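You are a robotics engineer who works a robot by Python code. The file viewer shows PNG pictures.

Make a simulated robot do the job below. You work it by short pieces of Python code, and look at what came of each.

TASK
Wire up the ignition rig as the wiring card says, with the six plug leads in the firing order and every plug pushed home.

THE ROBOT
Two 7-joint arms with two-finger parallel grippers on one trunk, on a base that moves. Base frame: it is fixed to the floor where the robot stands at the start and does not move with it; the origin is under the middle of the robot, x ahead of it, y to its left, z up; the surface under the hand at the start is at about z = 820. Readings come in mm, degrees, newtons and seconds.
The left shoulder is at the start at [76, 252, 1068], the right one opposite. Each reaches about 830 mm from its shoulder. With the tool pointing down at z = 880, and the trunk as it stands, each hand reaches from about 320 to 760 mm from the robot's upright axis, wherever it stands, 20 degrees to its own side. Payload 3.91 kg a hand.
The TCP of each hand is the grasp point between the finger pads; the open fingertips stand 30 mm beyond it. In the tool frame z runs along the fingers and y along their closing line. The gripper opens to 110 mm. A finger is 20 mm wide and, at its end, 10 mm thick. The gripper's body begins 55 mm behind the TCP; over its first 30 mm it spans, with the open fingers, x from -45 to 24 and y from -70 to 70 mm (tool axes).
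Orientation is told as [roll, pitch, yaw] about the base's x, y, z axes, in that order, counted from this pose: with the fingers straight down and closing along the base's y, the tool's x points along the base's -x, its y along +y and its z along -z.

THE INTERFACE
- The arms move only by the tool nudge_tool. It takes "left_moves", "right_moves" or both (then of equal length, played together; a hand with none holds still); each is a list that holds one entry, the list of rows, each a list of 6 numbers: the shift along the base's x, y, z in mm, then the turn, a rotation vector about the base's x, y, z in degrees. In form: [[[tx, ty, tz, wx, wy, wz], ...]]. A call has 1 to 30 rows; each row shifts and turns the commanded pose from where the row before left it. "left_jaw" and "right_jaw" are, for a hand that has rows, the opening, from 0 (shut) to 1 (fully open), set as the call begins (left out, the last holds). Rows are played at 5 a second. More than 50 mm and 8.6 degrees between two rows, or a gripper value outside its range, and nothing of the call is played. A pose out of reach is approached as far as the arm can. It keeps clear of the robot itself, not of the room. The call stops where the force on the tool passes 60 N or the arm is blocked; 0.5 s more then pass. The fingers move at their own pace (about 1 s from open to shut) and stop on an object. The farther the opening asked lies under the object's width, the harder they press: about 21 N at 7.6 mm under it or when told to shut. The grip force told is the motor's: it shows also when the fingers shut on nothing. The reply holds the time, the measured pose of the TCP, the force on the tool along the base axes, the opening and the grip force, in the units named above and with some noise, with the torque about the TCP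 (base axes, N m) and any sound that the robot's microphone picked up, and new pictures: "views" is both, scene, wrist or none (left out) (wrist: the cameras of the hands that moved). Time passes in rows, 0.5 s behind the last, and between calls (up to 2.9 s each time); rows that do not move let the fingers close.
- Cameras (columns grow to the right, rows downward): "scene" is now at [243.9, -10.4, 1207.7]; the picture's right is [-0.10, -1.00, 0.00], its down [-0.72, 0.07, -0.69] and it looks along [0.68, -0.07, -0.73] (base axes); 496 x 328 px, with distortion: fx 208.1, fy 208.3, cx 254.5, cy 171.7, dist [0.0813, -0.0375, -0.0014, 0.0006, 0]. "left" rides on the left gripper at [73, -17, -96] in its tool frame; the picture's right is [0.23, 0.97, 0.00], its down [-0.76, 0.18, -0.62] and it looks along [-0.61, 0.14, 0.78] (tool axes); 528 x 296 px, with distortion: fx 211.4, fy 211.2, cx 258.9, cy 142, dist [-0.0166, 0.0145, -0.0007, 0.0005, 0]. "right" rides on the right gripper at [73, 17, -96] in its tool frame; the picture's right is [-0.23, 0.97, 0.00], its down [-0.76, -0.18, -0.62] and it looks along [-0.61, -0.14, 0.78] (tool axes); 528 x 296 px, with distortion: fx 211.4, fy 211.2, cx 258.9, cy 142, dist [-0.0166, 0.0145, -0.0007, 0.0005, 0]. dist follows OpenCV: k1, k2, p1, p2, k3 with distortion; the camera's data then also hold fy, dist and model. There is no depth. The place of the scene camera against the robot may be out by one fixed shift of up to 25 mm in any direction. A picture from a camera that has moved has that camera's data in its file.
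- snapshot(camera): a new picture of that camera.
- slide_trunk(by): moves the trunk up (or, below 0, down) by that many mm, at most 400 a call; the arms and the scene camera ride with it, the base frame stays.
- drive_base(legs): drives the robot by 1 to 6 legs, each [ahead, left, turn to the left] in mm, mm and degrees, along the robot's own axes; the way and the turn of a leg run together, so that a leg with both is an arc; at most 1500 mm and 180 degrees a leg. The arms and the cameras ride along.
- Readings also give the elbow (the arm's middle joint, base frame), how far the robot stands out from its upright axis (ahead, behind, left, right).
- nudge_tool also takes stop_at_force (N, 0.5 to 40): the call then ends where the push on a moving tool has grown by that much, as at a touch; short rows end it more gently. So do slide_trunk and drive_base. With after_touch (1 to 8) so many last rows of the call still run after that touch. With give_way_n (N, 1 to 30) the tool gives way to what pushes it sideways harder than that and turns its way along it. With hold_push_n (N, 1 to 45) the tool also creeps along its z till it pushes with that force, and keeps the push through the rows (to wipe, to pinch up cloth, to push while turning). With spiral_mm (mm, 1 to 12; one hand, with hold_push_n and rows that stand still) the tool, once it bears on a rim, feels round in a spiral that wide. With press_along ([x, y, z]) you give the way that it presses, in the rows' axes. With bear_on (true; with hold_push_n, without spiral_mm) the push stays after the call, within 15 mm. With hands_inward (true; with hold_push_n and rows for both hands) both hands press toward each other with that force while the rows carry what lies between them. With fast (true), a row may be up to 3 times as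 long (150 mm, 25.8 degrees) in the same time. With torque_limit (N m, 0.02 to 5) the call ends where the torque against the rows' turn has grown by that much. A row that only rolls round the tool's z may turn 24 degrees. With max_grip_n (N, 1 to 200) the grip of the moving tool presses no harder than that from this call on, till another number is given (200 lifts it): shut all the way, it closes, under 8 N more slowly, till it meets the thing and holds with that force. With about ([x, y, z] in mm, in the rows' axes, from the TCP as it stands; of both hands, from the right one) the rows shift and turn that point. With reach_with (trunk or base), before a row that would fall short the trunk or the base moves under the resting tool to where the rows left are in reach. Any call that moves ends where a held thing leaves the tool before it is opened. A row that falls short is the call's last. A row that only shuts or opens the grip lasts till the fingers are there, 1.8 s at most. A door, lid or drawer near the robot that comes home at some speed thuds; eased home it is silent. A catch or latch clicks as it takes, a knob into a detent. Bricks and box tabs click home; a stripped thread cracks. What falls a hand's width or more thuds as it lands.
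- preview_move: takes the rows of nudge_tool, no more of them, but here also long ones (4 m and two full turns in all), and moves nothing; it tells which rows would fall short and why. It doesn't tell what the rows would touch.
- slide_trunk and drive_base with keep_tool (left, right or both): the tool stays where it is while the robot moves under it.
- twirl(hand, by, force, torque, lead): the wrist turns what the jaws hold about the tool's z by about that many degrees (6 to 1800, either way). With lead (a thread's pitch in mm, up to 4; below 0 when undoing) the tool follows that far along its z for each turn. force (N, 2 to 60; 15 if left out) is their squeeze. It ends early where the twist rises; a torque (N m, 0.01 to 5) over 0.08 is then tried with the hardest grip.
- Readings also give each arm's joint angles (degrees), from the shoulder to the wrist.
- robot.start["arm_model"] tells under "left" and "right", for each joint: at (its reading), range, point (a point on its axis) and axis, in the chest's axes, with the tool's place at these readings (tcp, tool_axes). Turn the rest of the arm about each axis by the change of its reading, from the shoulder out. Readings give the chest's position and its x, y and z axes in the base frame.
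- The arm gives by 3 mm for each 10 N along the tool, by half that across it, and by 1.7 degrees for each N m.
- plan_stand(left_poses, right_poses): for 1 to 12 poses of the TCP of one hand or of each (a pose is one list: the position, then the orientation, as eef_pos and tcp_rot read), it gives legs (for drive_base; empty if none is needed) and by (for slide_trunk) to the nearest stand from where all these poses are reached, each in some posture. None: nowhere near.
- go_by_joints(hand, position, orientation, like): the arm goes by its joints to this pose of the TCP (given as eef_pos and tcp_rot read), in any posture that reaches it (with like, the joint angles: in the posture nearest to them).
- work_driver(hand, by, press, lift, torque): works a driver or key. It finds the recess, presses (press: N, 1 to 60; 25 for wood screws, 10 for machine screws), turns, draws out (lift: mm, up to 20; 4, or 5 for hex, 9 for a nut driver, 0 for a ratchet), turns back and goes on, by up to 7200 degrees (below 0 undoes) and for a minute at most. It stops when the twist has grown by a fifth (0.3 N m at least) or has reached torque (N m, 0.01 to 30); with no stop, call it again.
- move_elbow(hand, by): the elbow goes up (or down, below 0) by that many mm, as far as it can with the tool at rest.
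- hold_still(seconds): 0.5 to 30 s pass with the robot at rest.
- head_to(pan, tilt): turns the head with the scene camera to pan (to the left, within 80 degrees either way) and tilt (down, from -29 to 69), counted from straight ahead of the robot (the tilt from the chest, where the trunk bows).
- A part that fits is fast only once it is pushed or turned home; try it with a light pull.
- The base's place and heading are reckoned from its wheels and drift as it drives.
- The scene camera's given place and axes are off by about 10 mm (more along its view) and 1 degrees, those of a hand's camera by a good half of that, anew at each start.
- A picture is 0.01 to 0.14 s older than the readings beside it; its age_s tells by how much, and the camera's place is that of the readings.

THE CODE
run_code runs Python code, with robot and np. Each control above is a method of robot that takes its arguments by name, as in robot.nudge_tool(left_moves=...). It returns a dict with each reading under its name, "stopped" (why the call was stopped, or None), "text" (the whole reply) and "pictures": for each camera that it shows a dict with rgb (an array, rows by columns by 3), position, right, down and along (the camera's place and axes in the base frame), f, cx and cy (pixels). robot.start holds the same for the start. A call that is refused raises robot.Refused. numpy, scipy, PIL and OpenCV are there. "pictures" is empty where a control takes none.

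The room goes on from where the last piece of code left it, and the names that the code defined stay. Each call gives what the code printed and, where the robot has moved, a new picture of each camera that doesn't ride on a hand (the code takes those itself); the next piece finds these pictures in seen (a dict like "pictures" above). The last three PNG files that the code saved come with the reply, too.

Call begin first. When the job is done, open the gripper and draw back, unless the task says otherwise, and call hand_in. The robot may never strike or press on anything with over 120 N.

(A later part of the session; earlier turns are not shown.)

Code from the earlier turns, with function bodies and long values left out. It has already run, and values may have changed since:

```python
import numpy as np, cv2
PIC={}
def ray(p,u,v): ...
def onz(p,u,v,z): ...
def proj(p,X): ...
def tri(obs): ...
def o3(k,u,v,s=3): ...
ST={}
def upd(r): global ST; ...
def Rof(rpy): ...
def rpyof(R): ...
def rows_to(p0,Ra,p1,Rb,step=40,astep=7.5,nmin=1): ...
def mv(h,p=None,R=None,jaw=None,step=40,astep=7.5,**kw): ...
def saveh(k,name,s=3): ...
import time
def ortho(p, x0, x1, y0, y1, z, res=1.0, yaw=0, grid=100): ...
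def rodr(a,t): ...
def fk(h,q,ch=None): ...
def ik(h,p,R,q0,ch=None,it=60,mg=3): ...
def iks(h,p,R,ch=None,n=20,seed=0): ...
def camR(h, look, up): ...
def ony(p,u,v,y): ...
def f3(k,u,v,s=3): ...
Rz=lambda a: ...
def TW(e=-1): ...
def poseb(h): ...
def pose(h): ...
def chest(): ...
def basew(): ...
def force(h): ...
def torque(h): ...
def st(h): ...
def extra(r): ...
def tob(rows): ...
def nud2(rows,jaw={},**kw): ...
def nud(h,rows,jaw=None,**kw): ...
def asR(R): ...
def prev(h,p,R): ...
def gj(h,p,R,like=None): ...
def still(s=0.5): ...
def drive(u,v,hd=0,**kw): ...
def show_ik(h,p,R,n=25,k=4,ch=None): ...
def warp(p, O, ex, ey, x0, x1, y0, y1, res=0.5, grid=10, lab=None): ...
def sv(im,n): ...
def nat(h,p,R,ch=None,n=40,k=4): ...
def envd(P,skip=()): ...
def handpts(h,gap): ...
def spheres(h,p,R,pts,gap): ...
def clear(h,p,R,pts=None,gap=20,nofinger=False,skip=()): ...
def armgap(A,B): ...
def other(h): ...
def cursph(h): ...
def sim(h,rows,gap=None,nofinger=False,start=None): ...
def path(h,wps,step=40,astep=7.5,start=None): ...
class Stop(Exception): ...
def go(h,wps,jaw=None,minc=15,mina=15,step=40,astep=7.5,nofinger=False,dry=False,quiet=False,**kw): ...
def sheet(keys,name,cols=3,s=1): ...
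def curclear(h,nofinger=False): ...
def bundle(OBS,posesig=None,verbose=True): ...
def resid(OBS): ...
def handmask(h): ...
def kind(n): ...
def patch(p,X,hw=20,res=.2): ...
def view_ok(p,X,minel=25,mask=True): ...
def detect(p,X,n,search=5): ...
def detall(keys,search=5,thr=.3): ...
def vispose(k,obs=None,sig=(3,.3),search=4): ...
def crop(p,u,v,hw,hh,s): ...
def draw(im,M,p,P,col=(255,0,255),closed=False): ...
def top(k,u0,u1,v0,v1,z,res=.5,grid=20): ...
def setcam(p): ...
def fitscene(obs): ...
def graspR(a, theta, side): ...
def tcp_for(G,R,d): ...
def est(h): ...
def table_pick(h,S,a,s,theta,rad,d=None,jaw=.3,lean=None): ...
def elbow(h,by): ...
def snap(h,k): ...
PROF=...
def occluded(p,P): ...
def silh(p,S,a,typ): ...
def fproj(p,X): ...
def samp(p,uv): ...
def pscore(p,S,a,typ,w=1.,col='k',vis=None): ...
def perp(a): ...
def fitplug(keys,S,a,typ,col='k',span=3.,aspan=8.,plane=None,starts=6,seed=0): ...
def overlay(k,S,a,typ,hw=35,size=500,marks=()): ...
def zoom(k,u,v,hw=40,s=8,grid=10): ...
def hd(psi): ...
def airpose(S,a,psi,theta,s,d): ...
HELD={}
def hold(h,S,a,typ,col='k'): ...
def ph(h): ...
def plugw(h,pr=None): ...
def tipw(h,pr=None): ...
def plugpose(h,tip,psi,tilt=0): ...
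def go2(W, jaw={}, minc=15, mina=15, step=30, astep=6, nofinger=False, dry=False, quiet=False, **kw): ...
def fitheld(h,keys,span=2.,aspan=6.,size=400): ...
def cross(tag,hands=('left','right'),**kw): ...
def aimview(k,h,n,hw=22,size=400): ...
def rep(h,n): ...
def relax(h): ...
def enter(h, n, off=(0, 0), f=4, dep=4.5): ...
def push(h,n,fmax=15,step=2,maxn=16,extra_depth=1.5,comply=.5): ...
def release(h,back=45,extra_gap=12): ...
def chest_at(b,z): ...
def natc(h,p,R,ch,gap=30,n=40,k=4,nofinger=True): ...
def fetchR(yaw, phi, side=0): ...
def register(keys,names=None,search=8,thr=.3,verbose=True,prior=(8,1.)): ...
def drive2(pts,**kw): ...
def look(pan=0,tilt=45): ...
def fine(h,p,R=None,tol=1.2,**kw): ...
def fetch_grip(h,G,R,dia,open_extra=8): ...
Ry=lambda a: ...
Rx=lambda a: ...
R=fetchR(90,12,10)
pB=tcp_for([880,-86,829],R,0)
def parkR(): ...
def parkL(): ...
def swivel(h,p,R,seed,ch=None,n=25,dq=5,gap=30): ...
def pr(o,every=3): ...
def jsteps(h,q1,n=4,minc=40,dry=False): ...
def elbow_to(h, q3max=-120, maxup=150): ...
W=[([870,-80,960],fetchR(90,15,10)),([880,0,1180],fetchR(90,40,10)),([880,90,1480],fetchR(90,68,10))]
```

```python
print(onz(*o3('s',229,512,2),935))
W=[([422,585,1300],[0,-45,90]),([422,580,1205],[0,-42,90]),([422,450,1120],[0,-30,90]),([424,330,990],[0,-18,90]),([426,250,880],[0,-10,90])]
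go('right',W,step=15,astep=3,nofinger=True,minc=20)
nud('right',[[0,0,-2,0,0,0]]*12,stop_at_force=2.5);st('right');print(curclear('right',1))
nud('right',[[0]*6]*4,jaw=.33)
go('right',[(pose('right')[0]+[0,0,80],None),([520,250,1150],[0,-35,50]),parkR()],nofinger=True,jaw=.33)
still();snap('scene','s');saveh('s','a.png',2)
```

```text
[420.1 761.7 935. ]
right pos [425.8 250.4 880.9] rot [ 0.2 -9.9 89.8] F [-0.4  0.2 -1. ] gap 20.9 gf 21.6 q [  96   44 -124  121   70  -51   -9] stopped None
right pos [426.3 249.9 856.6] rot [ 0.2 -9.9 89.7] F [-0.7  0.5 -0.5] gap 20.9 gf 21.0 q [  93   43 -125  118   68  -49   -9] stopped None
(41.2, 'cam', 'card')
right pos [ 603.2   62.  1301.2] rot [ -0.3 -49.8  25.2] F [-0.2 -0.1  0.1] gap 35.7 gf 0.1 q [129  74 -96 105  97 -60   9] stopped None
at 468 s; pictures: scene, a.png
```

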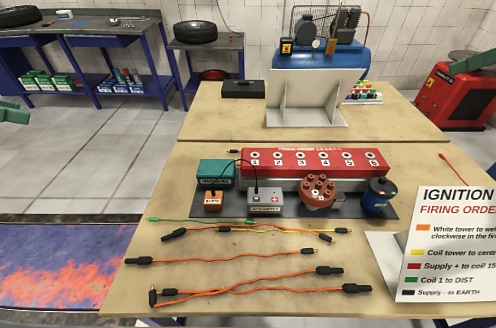

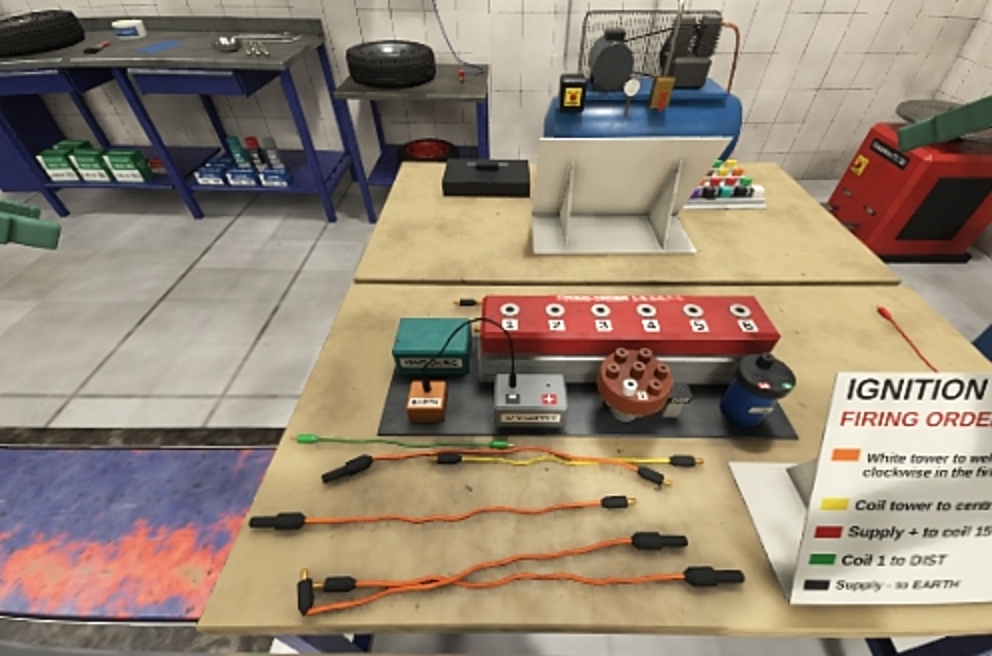

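```python
print('red',[onz(*o3('s',u,v,2),826) for u,v in((879,308),(889,320))])
drive2([(100,-40),(240,-40)])
look(15,45);still();snap('scene','s');register(['s'],search=12);saveh('s','a.png',2)
Rr=Rof([0,-30,0]);pr_=tcp_for([925,-357,826],Rr,0)
go('right',[([800,-350,1250],[0,-40,10])],jaw=.3,minc=40);elbow_to('right')
go('right',[(pr_+[-50,0,200],Rr)],jaw=.3,minc=40);elbow_to('right',-125)
go('right',[(pr_+[-10,0,50],Rr),(pr_,Rr)],jaw=.3,dry=True,nofinger=True)
go('right',[(pr_+[-10,0,50],Rr)],jaw=.3,minc=30,nofinger=True);print(curclear('right',1),chest()[0])
still();snap('right','t');saveh('t','b.png',2);sv(top('t',880,980,-410,-310,826,.15,10),'c.png')
```

```text
red [array([ 924.9, -358.8,  826. ]), array([ 886.2, -355.9,  826. ])]
base [230.9 -43.1  -1.3] None
register [0.14, 2.6, 4.07] n 8 rms mm 0.16 base [233.7 -39.   -1.1]
right pos [ 798.1 -349.9 1249.5] rot [  0.4 -40.    9.7] F [ 0.9  0.8 -0.3] gap 32.8 gf 0.0 q [ 124   55 -101   98   84  -64   35] stopped None
right pos [ 799.  -349.4 1250.8] rot [  0.4 -40.    9.8] F [-0.3  0.4 -0.7] gap 32.8 gf 0.1 q [ 136   52 -117   98   90  -56   36] stopped None
   elbow [ 422.4 -541.3 1380.3] (222.4, 'cam', 'card')
right pos [ 861.4 -356.3 1050.8] rot [ -0.4 -30.2   0.4] F [ 0.2  0.6 -0.5] gap 32.8 gf 0.0 q [ 114   39 -124   79   85  -46   44] stopped None
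  sim right {'clear': (28.3, 'upper', 'card'), 'arms': (368.0, 'upper', 'upper'), 'err': 0.3, 'mg': 23, 'q': array([  84,   21, -117,   37,   96,  -31,   23])}
right pos [ 897.9 -358.1  905.7] rot [  0.3 -29.8  -0.2] F [ 0.5  0.2 -0.3] gap 32.8 gf 0.0 q [  94   28 -122   54   89  -34   35] stopped None
(85.2, 'upper', 'card') [ 225.3  -38.1 1258.1]
at 481 s; pictures: scene, a.png, b.png, c.png
```

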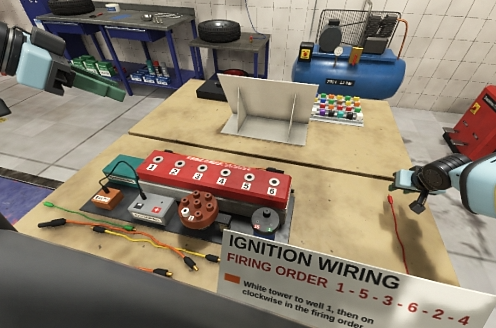

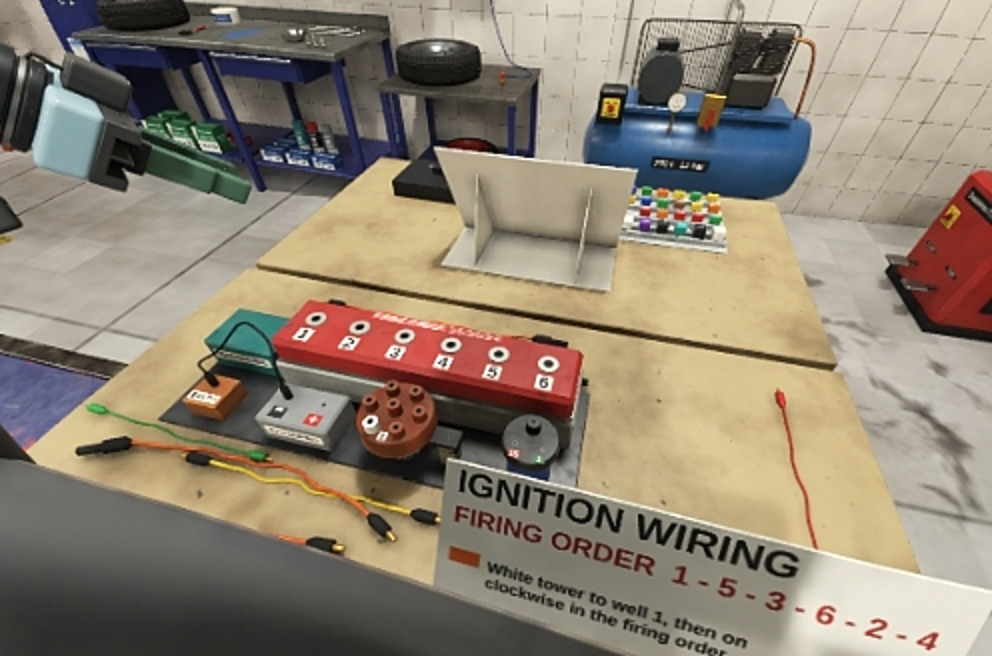

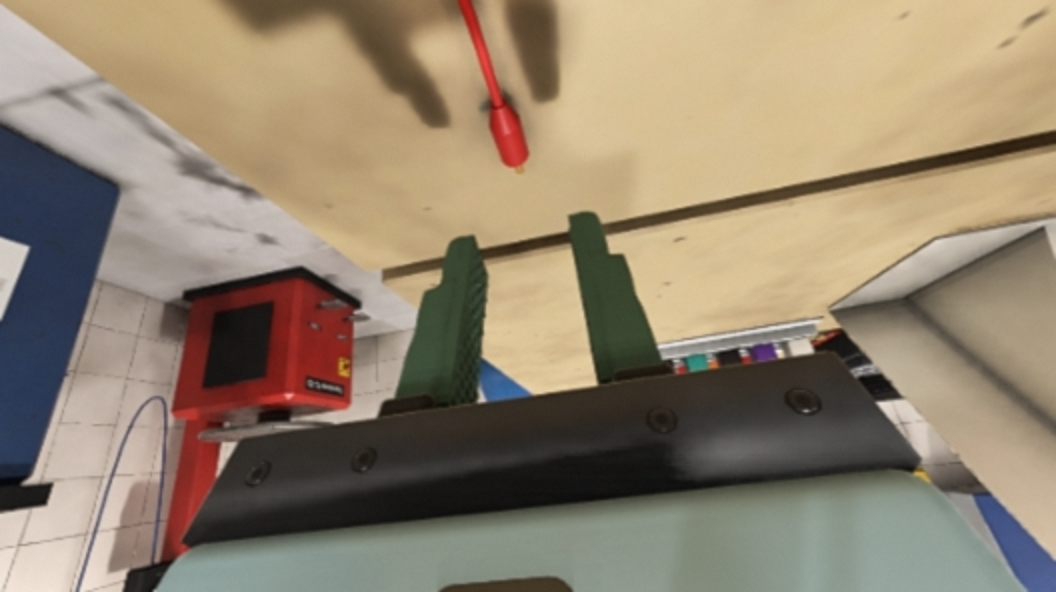

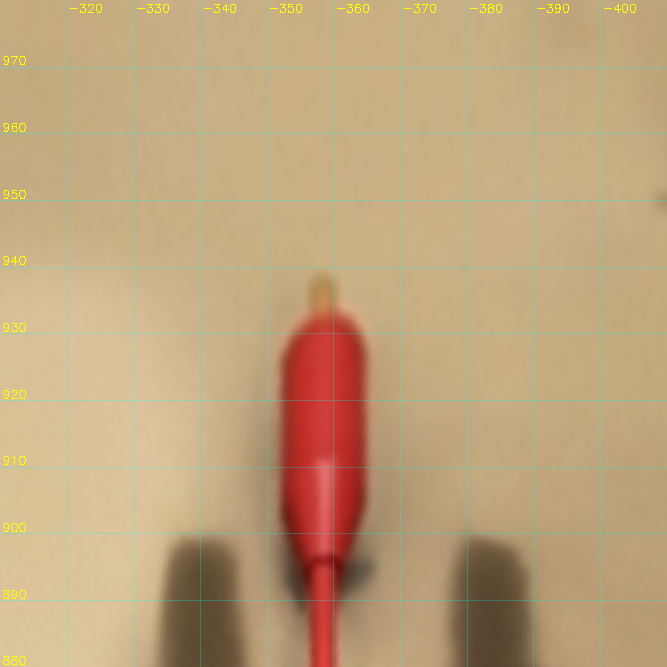

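```python
Rr=Rof([0,-25,0])
fetch_grip('right',[917,-358.5,826],Rr,12,10);print(curclear('right',1))
W=[([880,-365,960],Rr),([830,-375,1200],[0,-35,10]),([840,-370,1450],[0,-55,20])]
go('right',W,nofinger=True,step=20,astep=4,stop_at_force=5,minc=25)
look(-15,40);still(2);snap('scene','s');saveh('s','a.png',2)
```

```text
>> stopped in row 6 (right hand): the force on the tool changed by as much as was asked; the commanded pose now lies on the row's line, as far along as the tool got
   depth 1.3894666802859204
right pos [ 905.7 -358.7  852.3] rot [ -0.  -25.2   0.3] F [-1.1 -0.5  0.2] gap 11.5 gf 20.9 q [  82   19 -112   32   99  -38   14] stopped None
(16.6, 'upper', 'card')
right pos [ 839.  -368.9 1449.2] rot [ -0.4 -55.   20.2] F [-0.2 -0.1 -0.4] gap 11.5 gf 21.1 q [ 139   46 -101   70  106  -62    5] stopped None
at 516 s; pictures: scene, a.png
```

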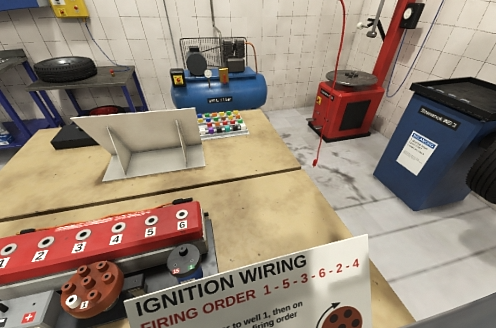

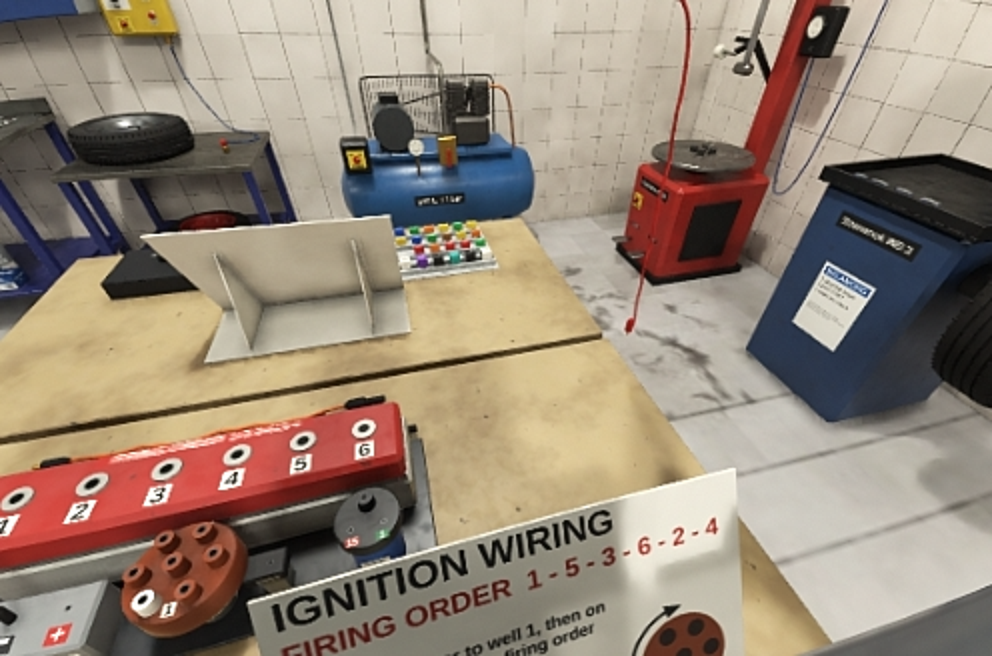

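```python
go('right',[([790,-130,1540],[0,-60,45])],step=15,astep=3)
drive2([(234,339),(100,339)])
look(0,45);still();snap('scene','s');register(['s'],search=12)
go('right',[([530,400,1480],[0,-55,70])],step=15,astep=3)
go('left',[([500,560,1050],[0,-45,-60])],jaw=.35)
still(5);snap('scene','h2');snap('left','h1')
sv(np.hstack([cv2.resize(PIC['h2']['rgb'],None,fx=2,fy=2,interpolation=cv2.INTER_CUBIC)[:592,200:800],cv2.resize(PIC['h1']['rgb'],None,fx=2,fy=2,interpolation=cv2.INTER_CUBIC)]),'a.png')
```

```text
right pos [ 792.1 -130.7 1540. ] rot [  0.2 -60.4  45.2] F [-0.1  1.   0.6] gap 11.5 gf 20.7 q [138  24 -87  62 117 -62   0] stopped None
base [105.9 343.9  -1. ] None
register [0.08, -2.95, -1.85] n 8 rms mm 0.26 base [102.9 342.   -1. ]
right pos [ 528.5  400.5 1482.1] rot [ -0.1 -54.8  69.9] F [ 0.4 -0.4 -1.1] gap 11.5 gf 21.3 q [135  19 -81  81 123 -59   1] stopped None
left pos [ 499.1  558.7 1049.4] rot [ -0.  -45.2 -60.2] F [ 1.2  0.1 -0.3] gap 38.7 gf 0.2 q [ 50  71 -49 128  83 -50 -11] stopped None
at 540 s; pictures: scene, a.png
```

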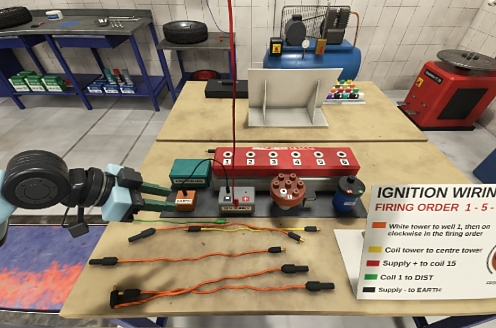

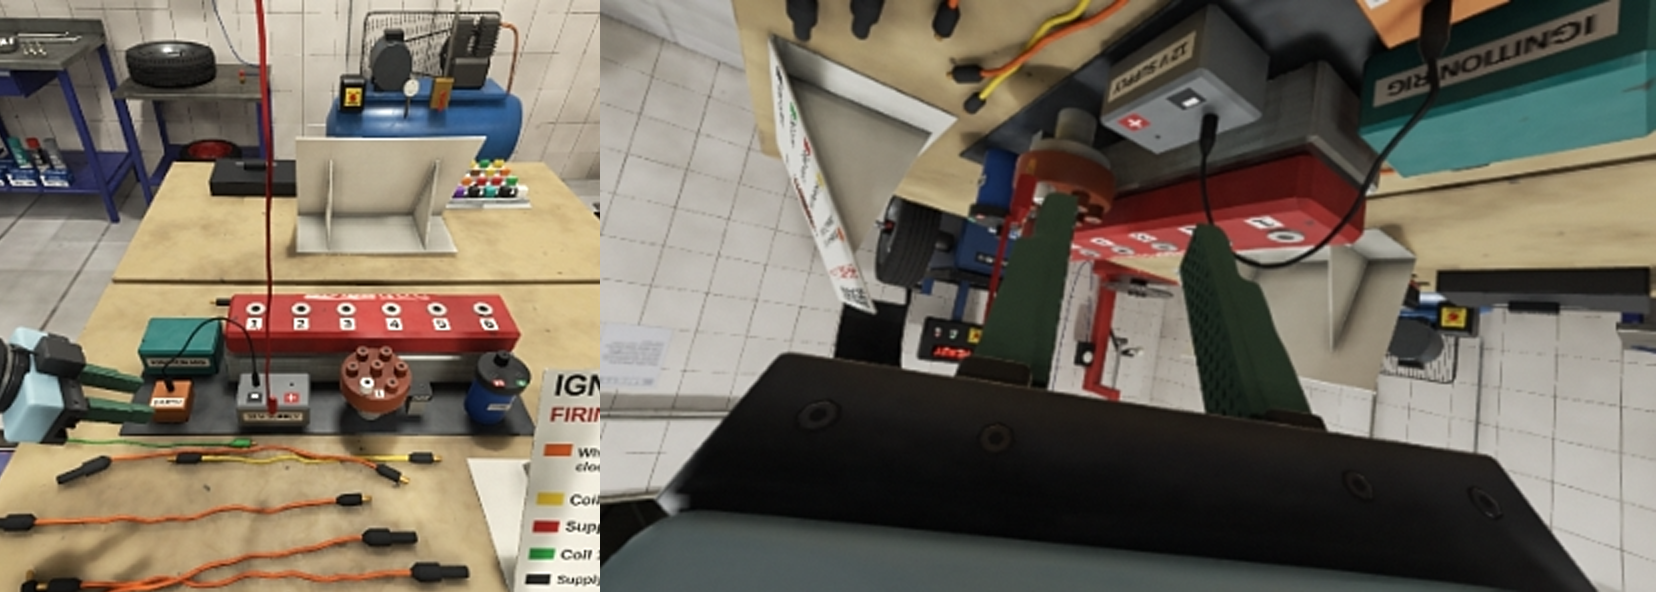

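```python
X,e=tri([o3('h2',472,405,2),o3('h1',422,205,2)]);print(X,e)
p,R=pose('right');d=np.array([510,430,925])-X
go('right',[(p+d,None)],step=10);X=X+d
def viewpose(X,psi,back=70,up=45,theta=45):
    return np.array(X)-hd(psi)*(back+16)+[0,0,up+16],Rof([0,-theta,psi])
go('left',[viewpose(X,-75)],jaw=.4,step=20)
still(6);snap('scene','h2');snap('left','h1')
def hang(keys,X,typ,col,span=6,aspan=12,a=(0,0,-1)):
    f=PROF[typ];a=np.array(a,float);S,a=fitplug(keys,np.array(X)+a*f['lb']/2,a,typ,col,span=span,aspan=aspan)
    print('  plug S',S,'a',np.round(a,3).tolist());sv(np.hstack([overlay(k,S,a,typ,size=450,hw=40 if typ!='boot' else 60) for k in keys]),'a.png');return S,a
S,a=hang(['h1','h2'],X,'ban','r',span=8);saveh('h1','b.png',2)
```

```text
[532.9 393.9 989. ] [0.9, 0.9]
right pos [ 506.5  436.8 1416.8] rot [ -0.  -54.8  69.9] F [ 0.2 -0.3 -0.4] gap 11.5 gf 21.3 q [133  19 -86  93 115 -48  11] stopped None
left pos [488.4 513.5 986.8] rot [  0.2 -44.6 -74.9] F [ 0.4 -0.2  0.2] gap 43.4 gf 0.1 q [ 48  62 -56 121  85 -50 -29] stopped None
  plug S [509.2 430.  920.3] a [0.173, -0.369, -0.913]
at 552 s; pictures: scene, a.png, b.png
```

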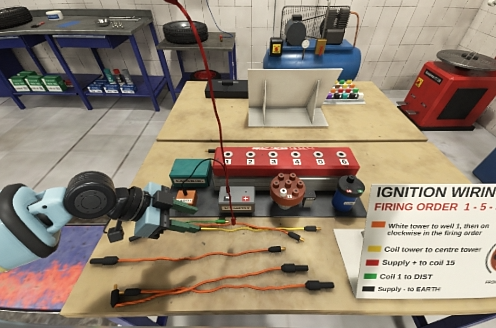

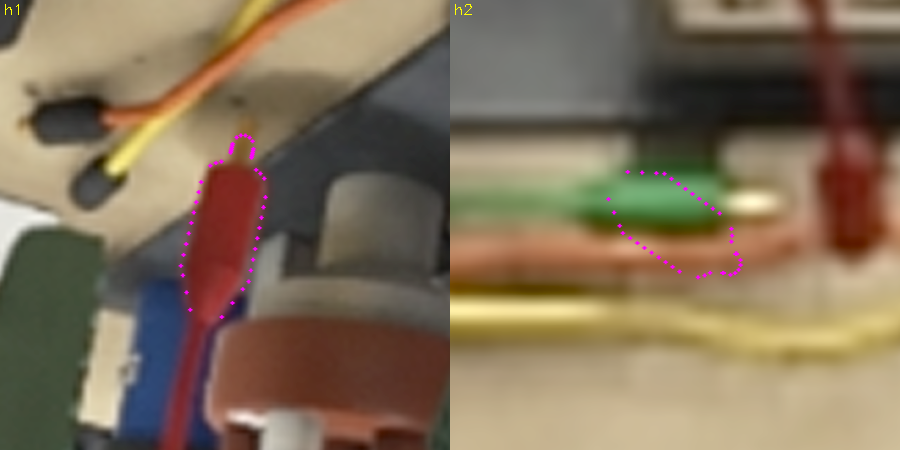

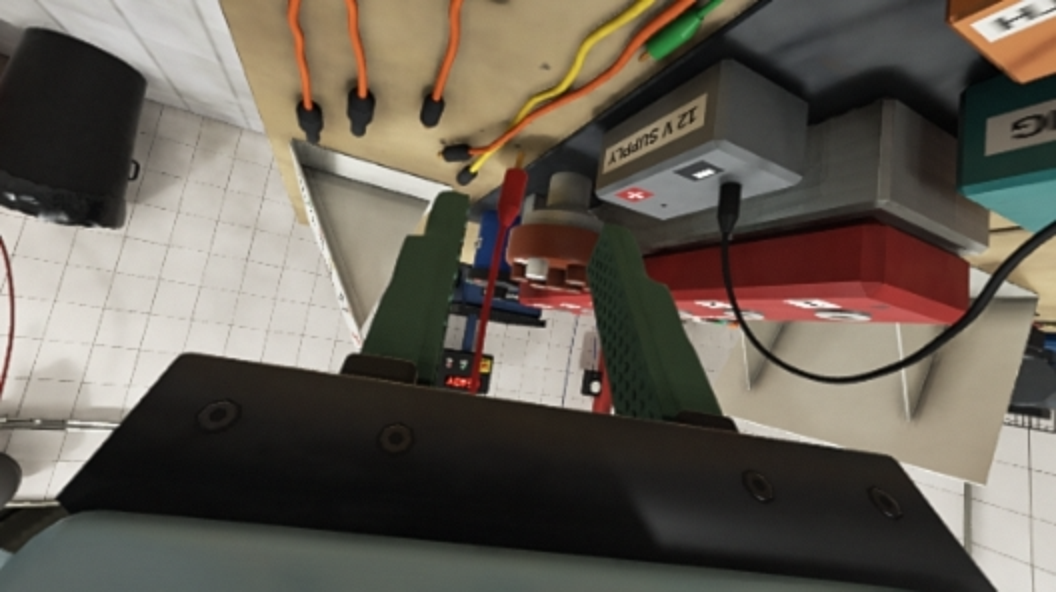

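```python
def motion(h,X,hw=30,dt=.55,n=3):
    ims=[]
    for i in range(n):
        if i:still(dt)
        p=snap(h,'_m');u,v=fproj(p,np.array(X,float)[None])[0];ims.append(cv2.GaussianBlur(crop(p,u,v,hw,hw,1)[0].astype(np.float32),(0,0),.8))
    return [round(float(np.percentile(np.abs(ims[i+1]-ims[i]).max(2),99)),1) for i in range(n-1)]
t=time.time()
for i in range(4):
    print(motion('left',X),motion('scene',X,20));still(8)
print(time.time()-t)
snap('scene','h2');snap('left','h1')
sv(np.hstack([zoom('h1',256,95,30,10),zoom('h2',232,218,30,10)]),'a.png')
```

```text
[76.3, 29.8] [4.9, 5.4]
[8.0, 3.0] [3.0, 4.0]
[3.2, 1.8] [5.1, 6.0]
[7.2, 9.5] [4.8, 5.5]
47.665003061294556
at 595 s; pictures: scene, a.png
```

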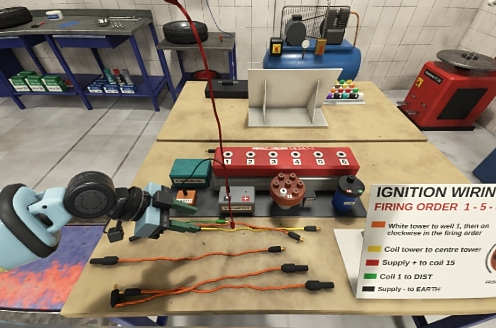

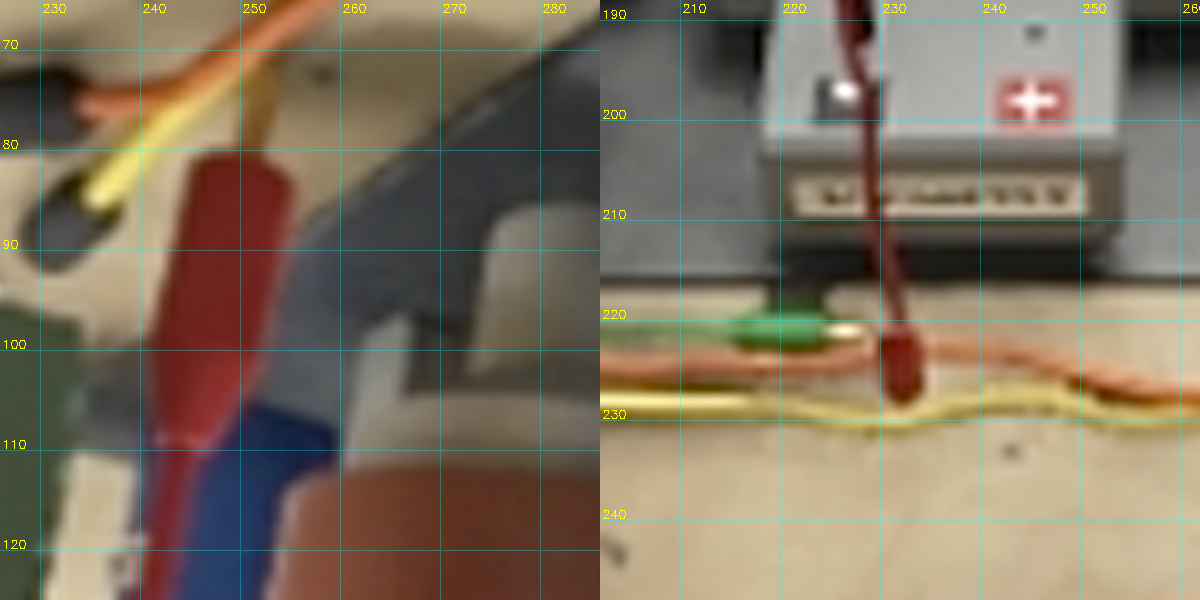

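```python
def settle(h,X,maxn=6,thr=12):
    for i in range(maxn):
        m=motion(h,X)
        if max(m)<thr:break
        still(4)
    print('  motion',m,i)
def take(h,S,a,typ,col,psi,theta,s,d,keys,gapx=22,minc=15):
    dia=2*PROF[typ]['rb'];p,R=airpose(S,a,psi,theta,s,d)
    go(h,[(p-hd(psi)*42+[0,0,8],R)],jaw=(dia+gapx)/110,step=20,quiet=True,minc=minc);still()
    snap(h,'h4');S,a=hang(keys+['h4'],S-a*PROF[typ]['lb']/2,typ,col,span=3,aspan=6,a=a)
    p,R=airpose(S,a,psi,theta,s,d);go(h,[(p,R)],step=12,quiet=True,minc=minc);fine(h,p,R)
    nud(h,[[0]*6]*6,jaw=0);st(h);hold(h,S,a,typ,col)
    g=ST[h+'_finger_gap']
    if abs(g-dia+.8)>1.8:raise Stop('odd gap')
    snap(h,'h6');sv(fitheld(h,['h6'],span=2,aspan=3),'b.png')
X,e=tri([(PIC['h1'],249,92),(PIC['h2'],232,225)]);print(X,e)
S,a=hang(['h1','h2'],X,'ban','r',span=3)
take('left',S,a,'ban','r',-70,45,17,7,['h1','h2'])
```

```text
[508.  406.4 918.2] [1.1, 1.1]
  plug S [508.4 406.7 908.1] a [0.021, 0.043, -0.999]
  plug S [508.2 406.  907.1] a [0.03, 0.016, -0.999]
left pos [501.5 419.4 941.1] rot [  2.4 -44.6 -71.6] F [-0.2 -0.3  0.4] gap 11.9 gf 20.8 q [ 46  44 -61 117  60 -51 -10] stopped None
  held left ban S [12.8  0.  34.9] theta 44.9
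  held left ban S [14.4 -0.  31.4] theta 47.2
at 601 s; pictures: scene, a.png, b.png
```

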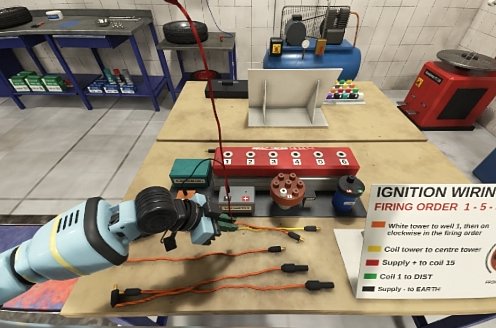

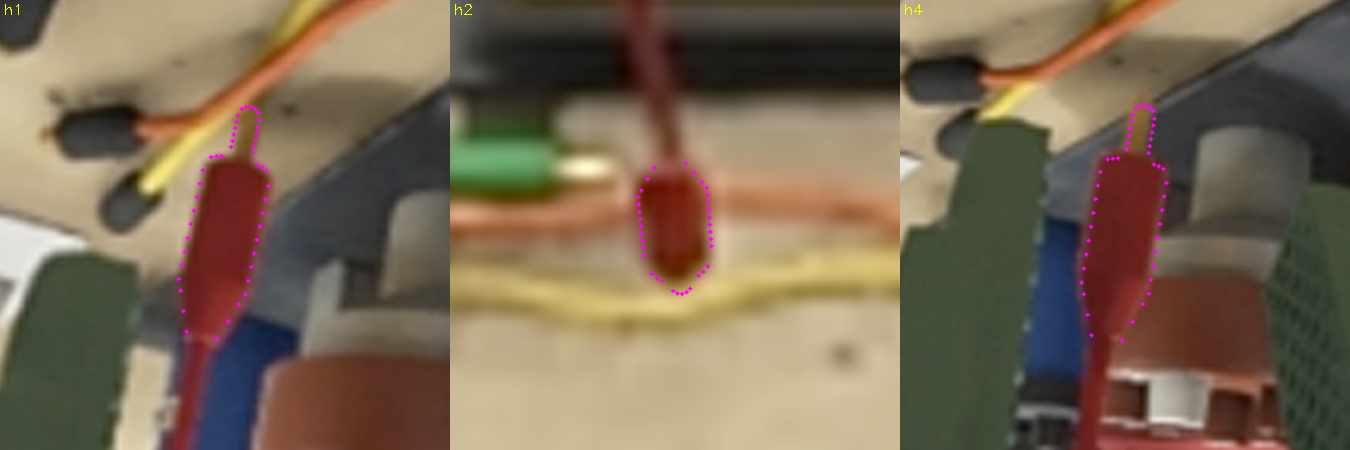

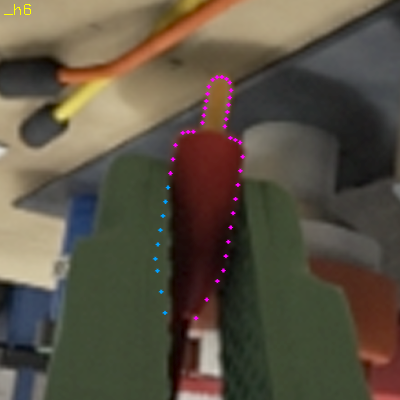

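```python
HELD['left']['S']=np.array([13.,0,33.5])
W=[dict(left=([500,560,1080],[0,-45,-70]),right=([500,330,1300],[0,-40,40])),dict(left=([500,580,1080],[0,-45,-80]),right=([480,300,1050],[0,-15,-20])),dict(left=([500,560,1050],[0,-45,-80]),right=([470,230,885],[0,0,-55]))]
go2(W,step=20,astep=4,nofinger=True,dry=True)
go2(W,step=20,astep=4,nofinger=True,minc=20)
snap('scene','s');saveh('s','a.png',2)
```

```text
sim {'left': {'clear': (86.8, 'body', 'blackarch'), 'err': 0.1, 'mg': 20, 'q': [52, 67, -48, 118, 102, -60, -41]}, 'right': {'clear': (50.3, 'body', 'cap'), 'err': 0.5, 'mg': 8, 'q': [110, 14, -139, 107, 89, -43, 142]}} arms (174.8, 'finger', 'body') span 455
left pos [ 498.5  560.5 1049. ] rot [  0.2 -44.8 -80.1] F [-1.  -1.1 -0.1] gap 11.9 gf 21.2 q [ 52  67 -49 118 102 -60 -41] stopped None
right pos [470.4 228.8 886. ] rot [  0.   -0.2 -54.9] F [ 0.1 -0.6 -0.4] gap 11.5 gf 20.5 q [ 100   22 -125  106   81  -56  140] stopped None
at 609 s; pictures: scene, a.png
```

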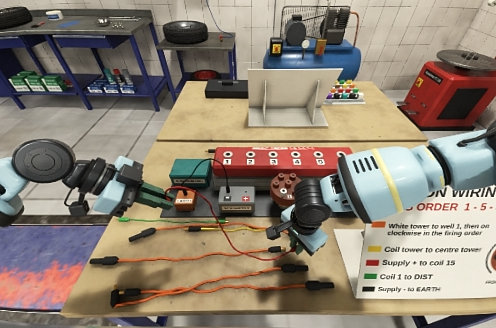

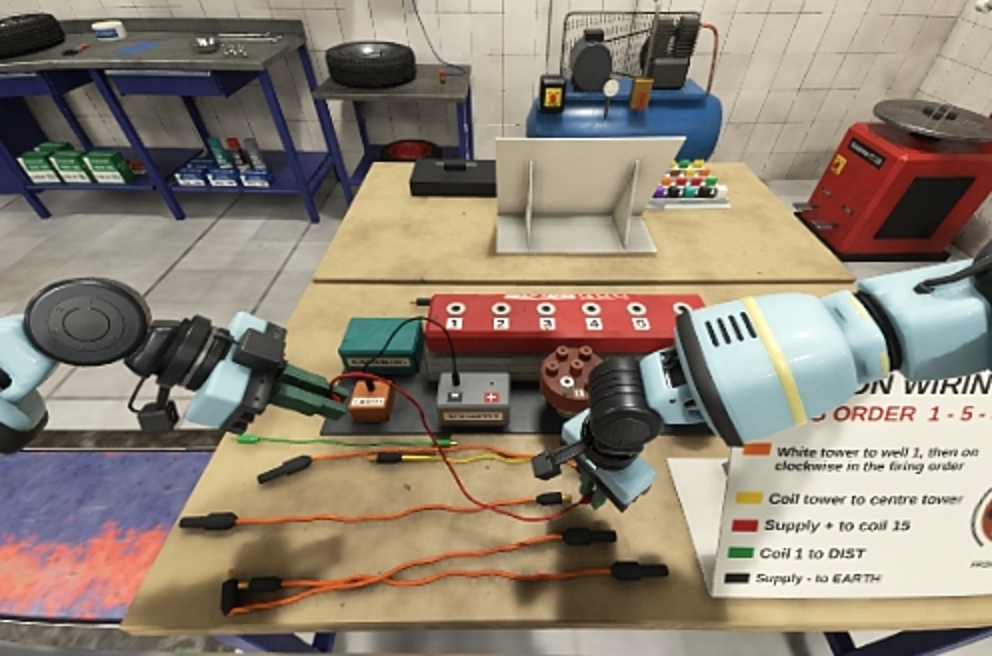

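```python
nud('right',[[0,0,-2,0,0,0]]*8,stop_at_force=2.5);nud('right',[[0]*6]*4,jaw=.3)
go('right',[(pose('right')[0]+[0,0,90],None),([520,130,1200],[0,-40,40])],jaw=.35,nofinger=True)
go('left',[([490,430,1150],[0,-42,-85]),([495,420,1270],[0,-42,-85]),([505,470,1330],[0,-42,-85])],step=12)
X=np.array([508,400,915.])
elbow_to('right',-115)
go('right',[viewpose(X,65)],jaw=.4,step=25,minc=25)
still(6);settle('right',X)
snap('scene','h2');snap('right','h1');saveh('h1','a.png',2);saveh('h2','b.png',2)
```

```text
right pos [ 519.4  128.4 1201.3] rot [  0.4 -40.   39.8] F [-0.4  0.5  1.5] gap 38.7 gf 0.1 q [ 136   63 -117  127   93  -49   24] stopped None
left pos [ 504.4  471.7 1331.2] rot [ -0.  -42.2 -85.1] F [0.2 0.1 0.4] gap 11.9 gf 20.8 q [ 96  41 -43 106 112 -92 -12] stopped None
right pos [470.8 323.  977. ] rot [ -0.5 -45.2  65.1] F [ 0.2  0.1 -0.1] gap 43.6 gf 0.0 q [  96   35 -114  124   37  -33   50] stopped None
  motion [4.4, 5.9] 2
at 644 s; pictures: scene, a.png, b.png
```

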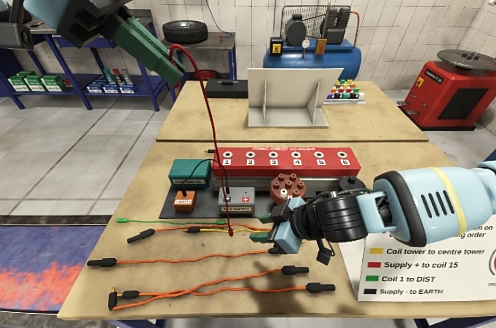

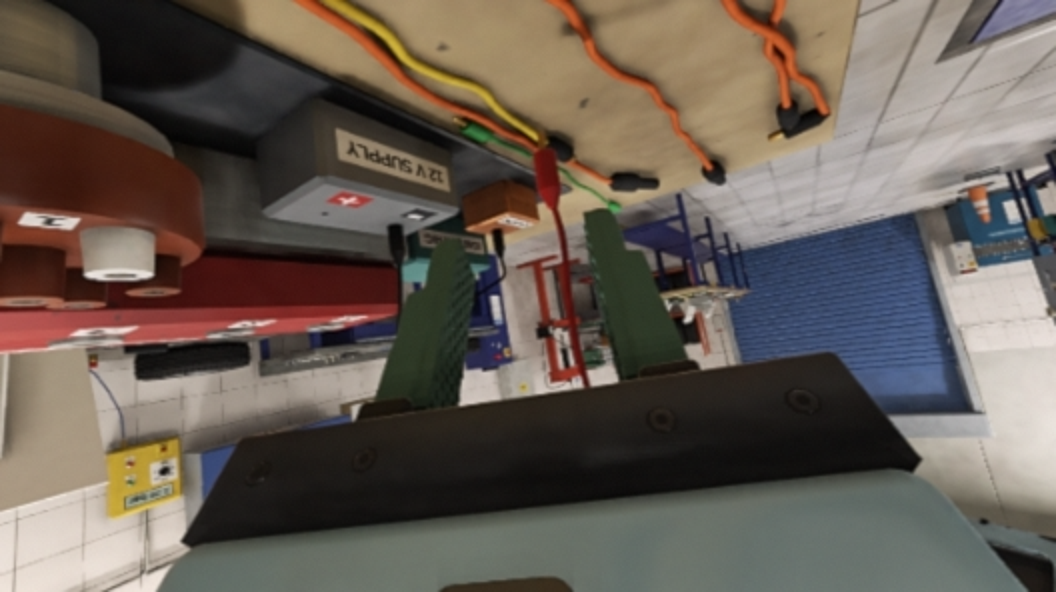

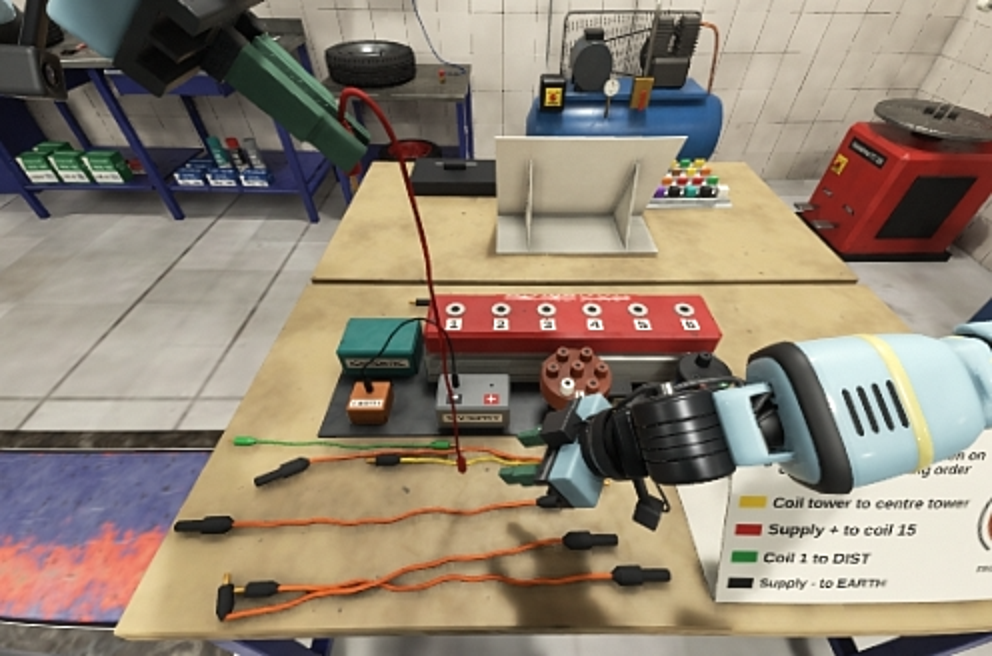

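```python
X,e=tri([o3('h2',462,465,2),o3('h1',546,168,2)]);print(X,e)
S,a=hang(['h1','h2'],X,'ban','r',span=3)
take('right',S,a,'ban','r',65,42,17,7,['h1','h2'],minc=20)
HELD['right']['S']=(S-est('right')[0])@est('right')[1];HELD['right']['S'][1]=0
go2([dict(left=plugpose('left',[500,540,1120],-70),right=plugpose('right',[510,360,960],55)),dict(left=plugpose('left',[540,490,990],-45),right=plugpose('right',[540,390,990],45))],step=20)
cross('x0',span=3);snap('scene','s');saveh('s','c.png',2)
```

```text
[500.2 409.6 898.9] [0.2, 0.2]
  plug S [500.6 410.4 889.3] a [-0.02, -0.018, -1.0]
  plug S [500.7 410.8 888.9] a [-0.01, -0.008, -1.0]
right pos [494.  398.1 923.1] rot [  0.4 -41.8  64.7] F [-1.3 -0.2 -0.1] gap 11.7 gf 21.1 q [  91   19 -114  107   39  -34   51] stopped None
  held right ban S [12.2  0.  35.4] theta 42.4
  held right ban S [11.7 -0.  35.3] theta 46.3
left pos [ 530.   497.6 1033.6] rot [  0.  -46.9 -45.2] F [ 1.4 -1.2 -0.2] gap 11.9 gf 21.2 q [ 51  56 -52 130  52 -57  21] stopped None
right pos [ 529.1  377.4 1035. ] rot [  0.2 -46.4  44.9] F [-1.1 -0.6 -1.1] gap 11.7 gf 21.0 q [  96   24 -103  117   38  -53   68] stopped None
  held left ban S [13.8  0.  32.6] theta 45.8
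  held right ban S [12.1 -0.  35.4] theta 42.5
at 655 s; pictures: scene, b.png, a.png, c.png
```

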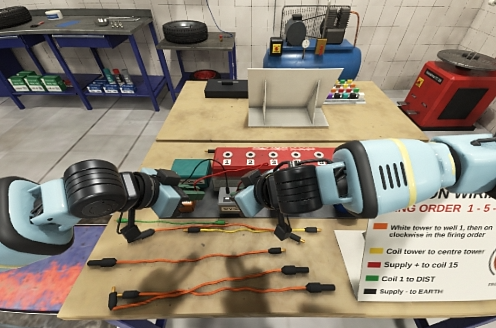

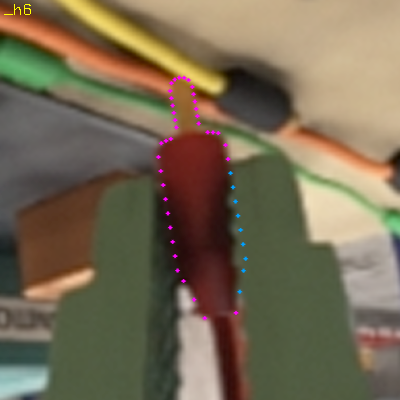

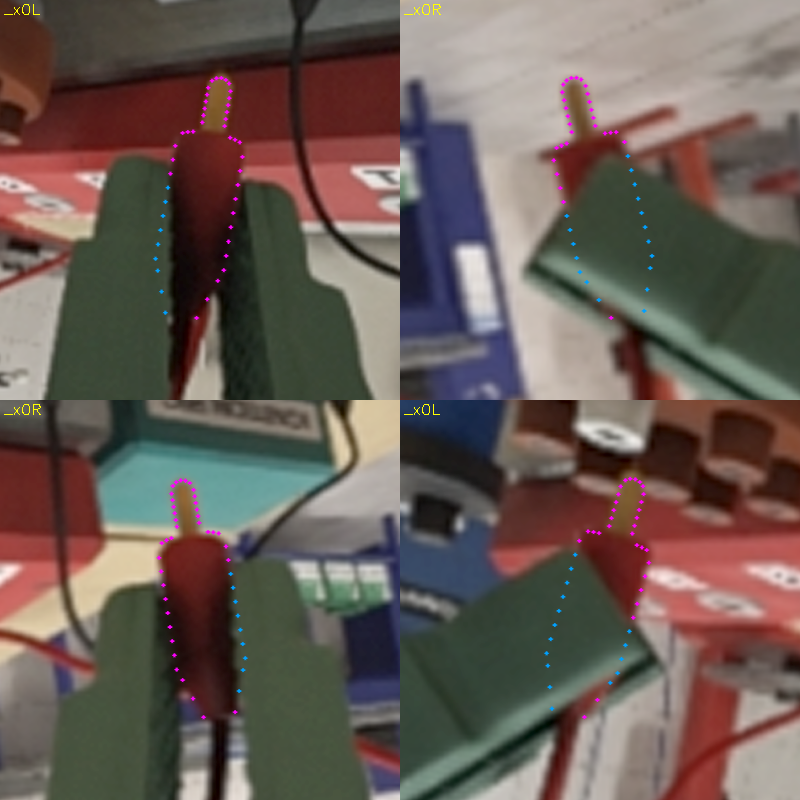

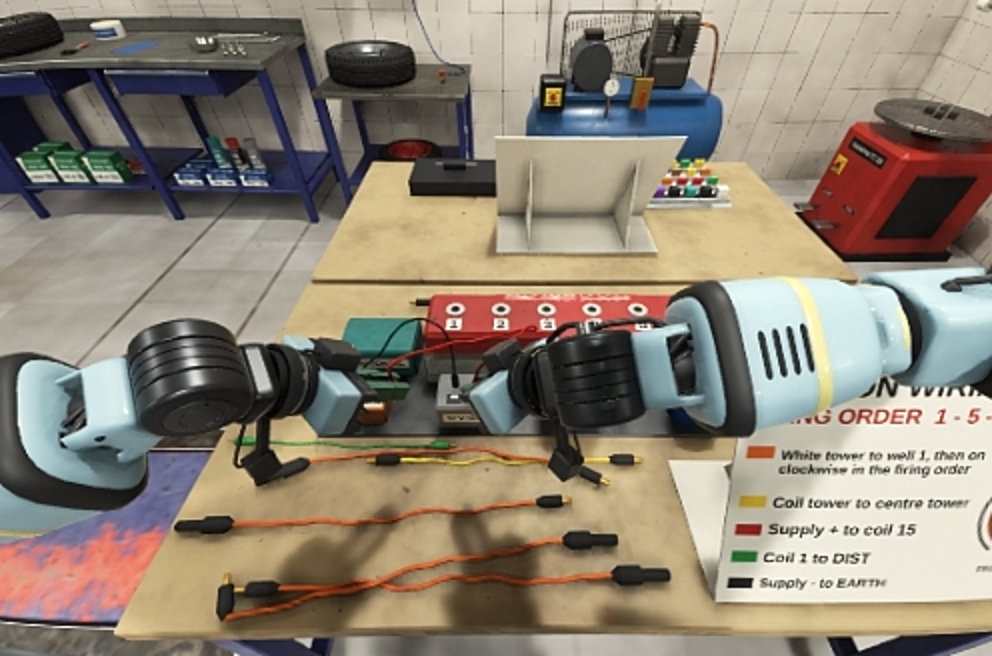

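```python
def tiltpose(h,tip,psi,D):
    H=HELD[h];p,R=plugpose(h,tip,psi);R=D@R;return np.array(tip,float)-R@(H['S']+H['a']*PROF[H['typ']]['pin']),R
W=[dict(left=plugpose('left',[530,540,1040],-85),right=plugpose('right',[530,270,1060],85)),dict(left=tiltpose('left',[540,540,1030],-85,Ry(-30)),right=tiltpose('right',[540,270,1050],85,Ry(-30)))]
go2(W,step=20,astep=4,minc=20);still(1.5)
snap('scene','s');saveh('s','a.png',2)
```

```text
left pos [ 516.1  556.1 1068.6] rot [  41.3  -40.8 -114. ] F [-0.2 -0.4  0.2] gap 11.9 gf 21.1 q [ 47  72 -46 126  91 -39 -57] stopped None
right pos [ 514.6  253.6 1091.7] rot [-39.3 -38.2 111. ] F [-0.8 -0.3 -0.2] gap 11.7 gf 21.0 q [ 110   51 -112  128   56  -27    1] stopped None
at 661 s; pictures: scene, a.png
```

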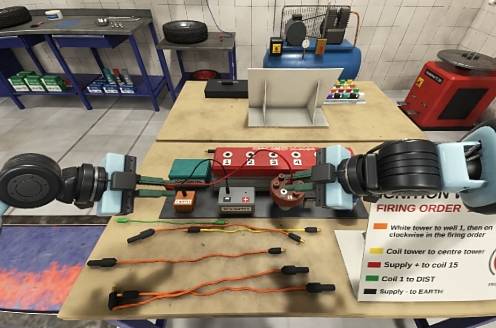

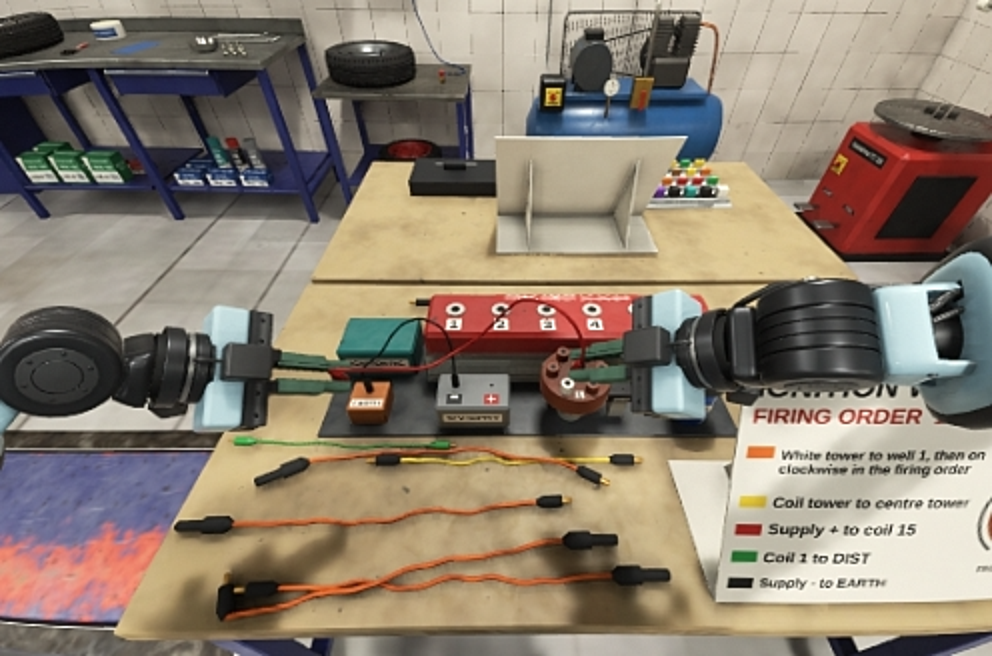

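```python
W=[dict(left=tiltpose('left',[560,640,1060],-85,Ry(-50)),right=tiltpose('right',[560,260,1080],85,Ry(-50)))]
go2(W,step=20,astep=4,minc=20);still(1)
snap('scene','s');saveh('s','a.png',2)
W=[dict(left=tiltpose('left',[560,540,1060],-85,Ry(-50)),right=tiltpose('right',[560,260,1080],85,Ry(-50)))]
go2(W,step=15,astep=4,minc=20);still(1)
snap('scene','s');saveh('s','b.png',2)
```

```text
sim {'left': {'clear': (110.6, 'finger', 'blackarch'), 'err': 0.5, 'mg': 18, 'q': [31, 90, -39, 121, 141, -19, -122]}, 'right': {'clear': (18.6, 'cam', 'card'), 'err': 0.0, 'mg': 10, 'q': [99, 56, -103, 134, 24, -33, 8]}} arms (262.1, 'finger', 'finger') span 374
Traceback (most recent call last):
  File "code86", line 3, in <module>
    go2(W,step=20,astep=4,minc=20);still(1)
    ~~~^^^^^^^^^^^^^^^^^^^^^^^^^^^
  File "code41", line 32, in go2
    if bad:raise Stop('clearance')
           ^^^^^^^^^^^^^^^^^^^^^^^
Stop: clearance
at 661 s; pictures: none, as the robot has not moved
```

```python
W=[dict(left=tiltpose('left',[610,590,1130],-85,Ry(-50)),right=tiltpose('right',[610,215,1170],85,Ry(-50)))]
go2(W,step=20,astep=4,minc=20);still(1)
snap('scene','s');saveh('s','a.png',2)
W=[dict(left=tiltpose('left',[610,510,1130],-85,Ry(-50)),right=tiltpose('right',[610,235,1160],85,Ry(-50)))]
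go2(W,step=15,astep=4,minc=20);still(1)
snap('scene','s');saveh('s','b.png',2)
```

```text
left pos [ 577.   602.7 1156.3] rot [  62.1  -30.4 -126.2] F [ 0.3  0.1 -0.3] gap 11.9 gf 21.7 q [ 50  74 -37 118 101 -36 -77] stopped None
right pos [ 574.6  201.5 1197.4] rot [-60.9 -28.7 122.9] F [ 0.6 -0.3 -0.4] gap 11.7 gf 20.7 q [ 123   58 -113  125   60  -21  -15] stopped None
left pos [ 571.8  523.2 1159.3] rot [  62.9  -30.6 -126.7] F [ 0.   0.7 -0.3] gap 11.9 gf 21.4 q [ 56  63 -43 124  76 -39 -54] stopped None
right pos [ 573.5  217.9 1189. ] rot [-60.9 -28.7 122.9] F [ 0.1  0.2 -0.7] gap 11.7 gf 20.4 q [ 118   56 -109  125   54  -24   -9] stopped None
at 666 s; pictures: scene, a.png, b.png
```

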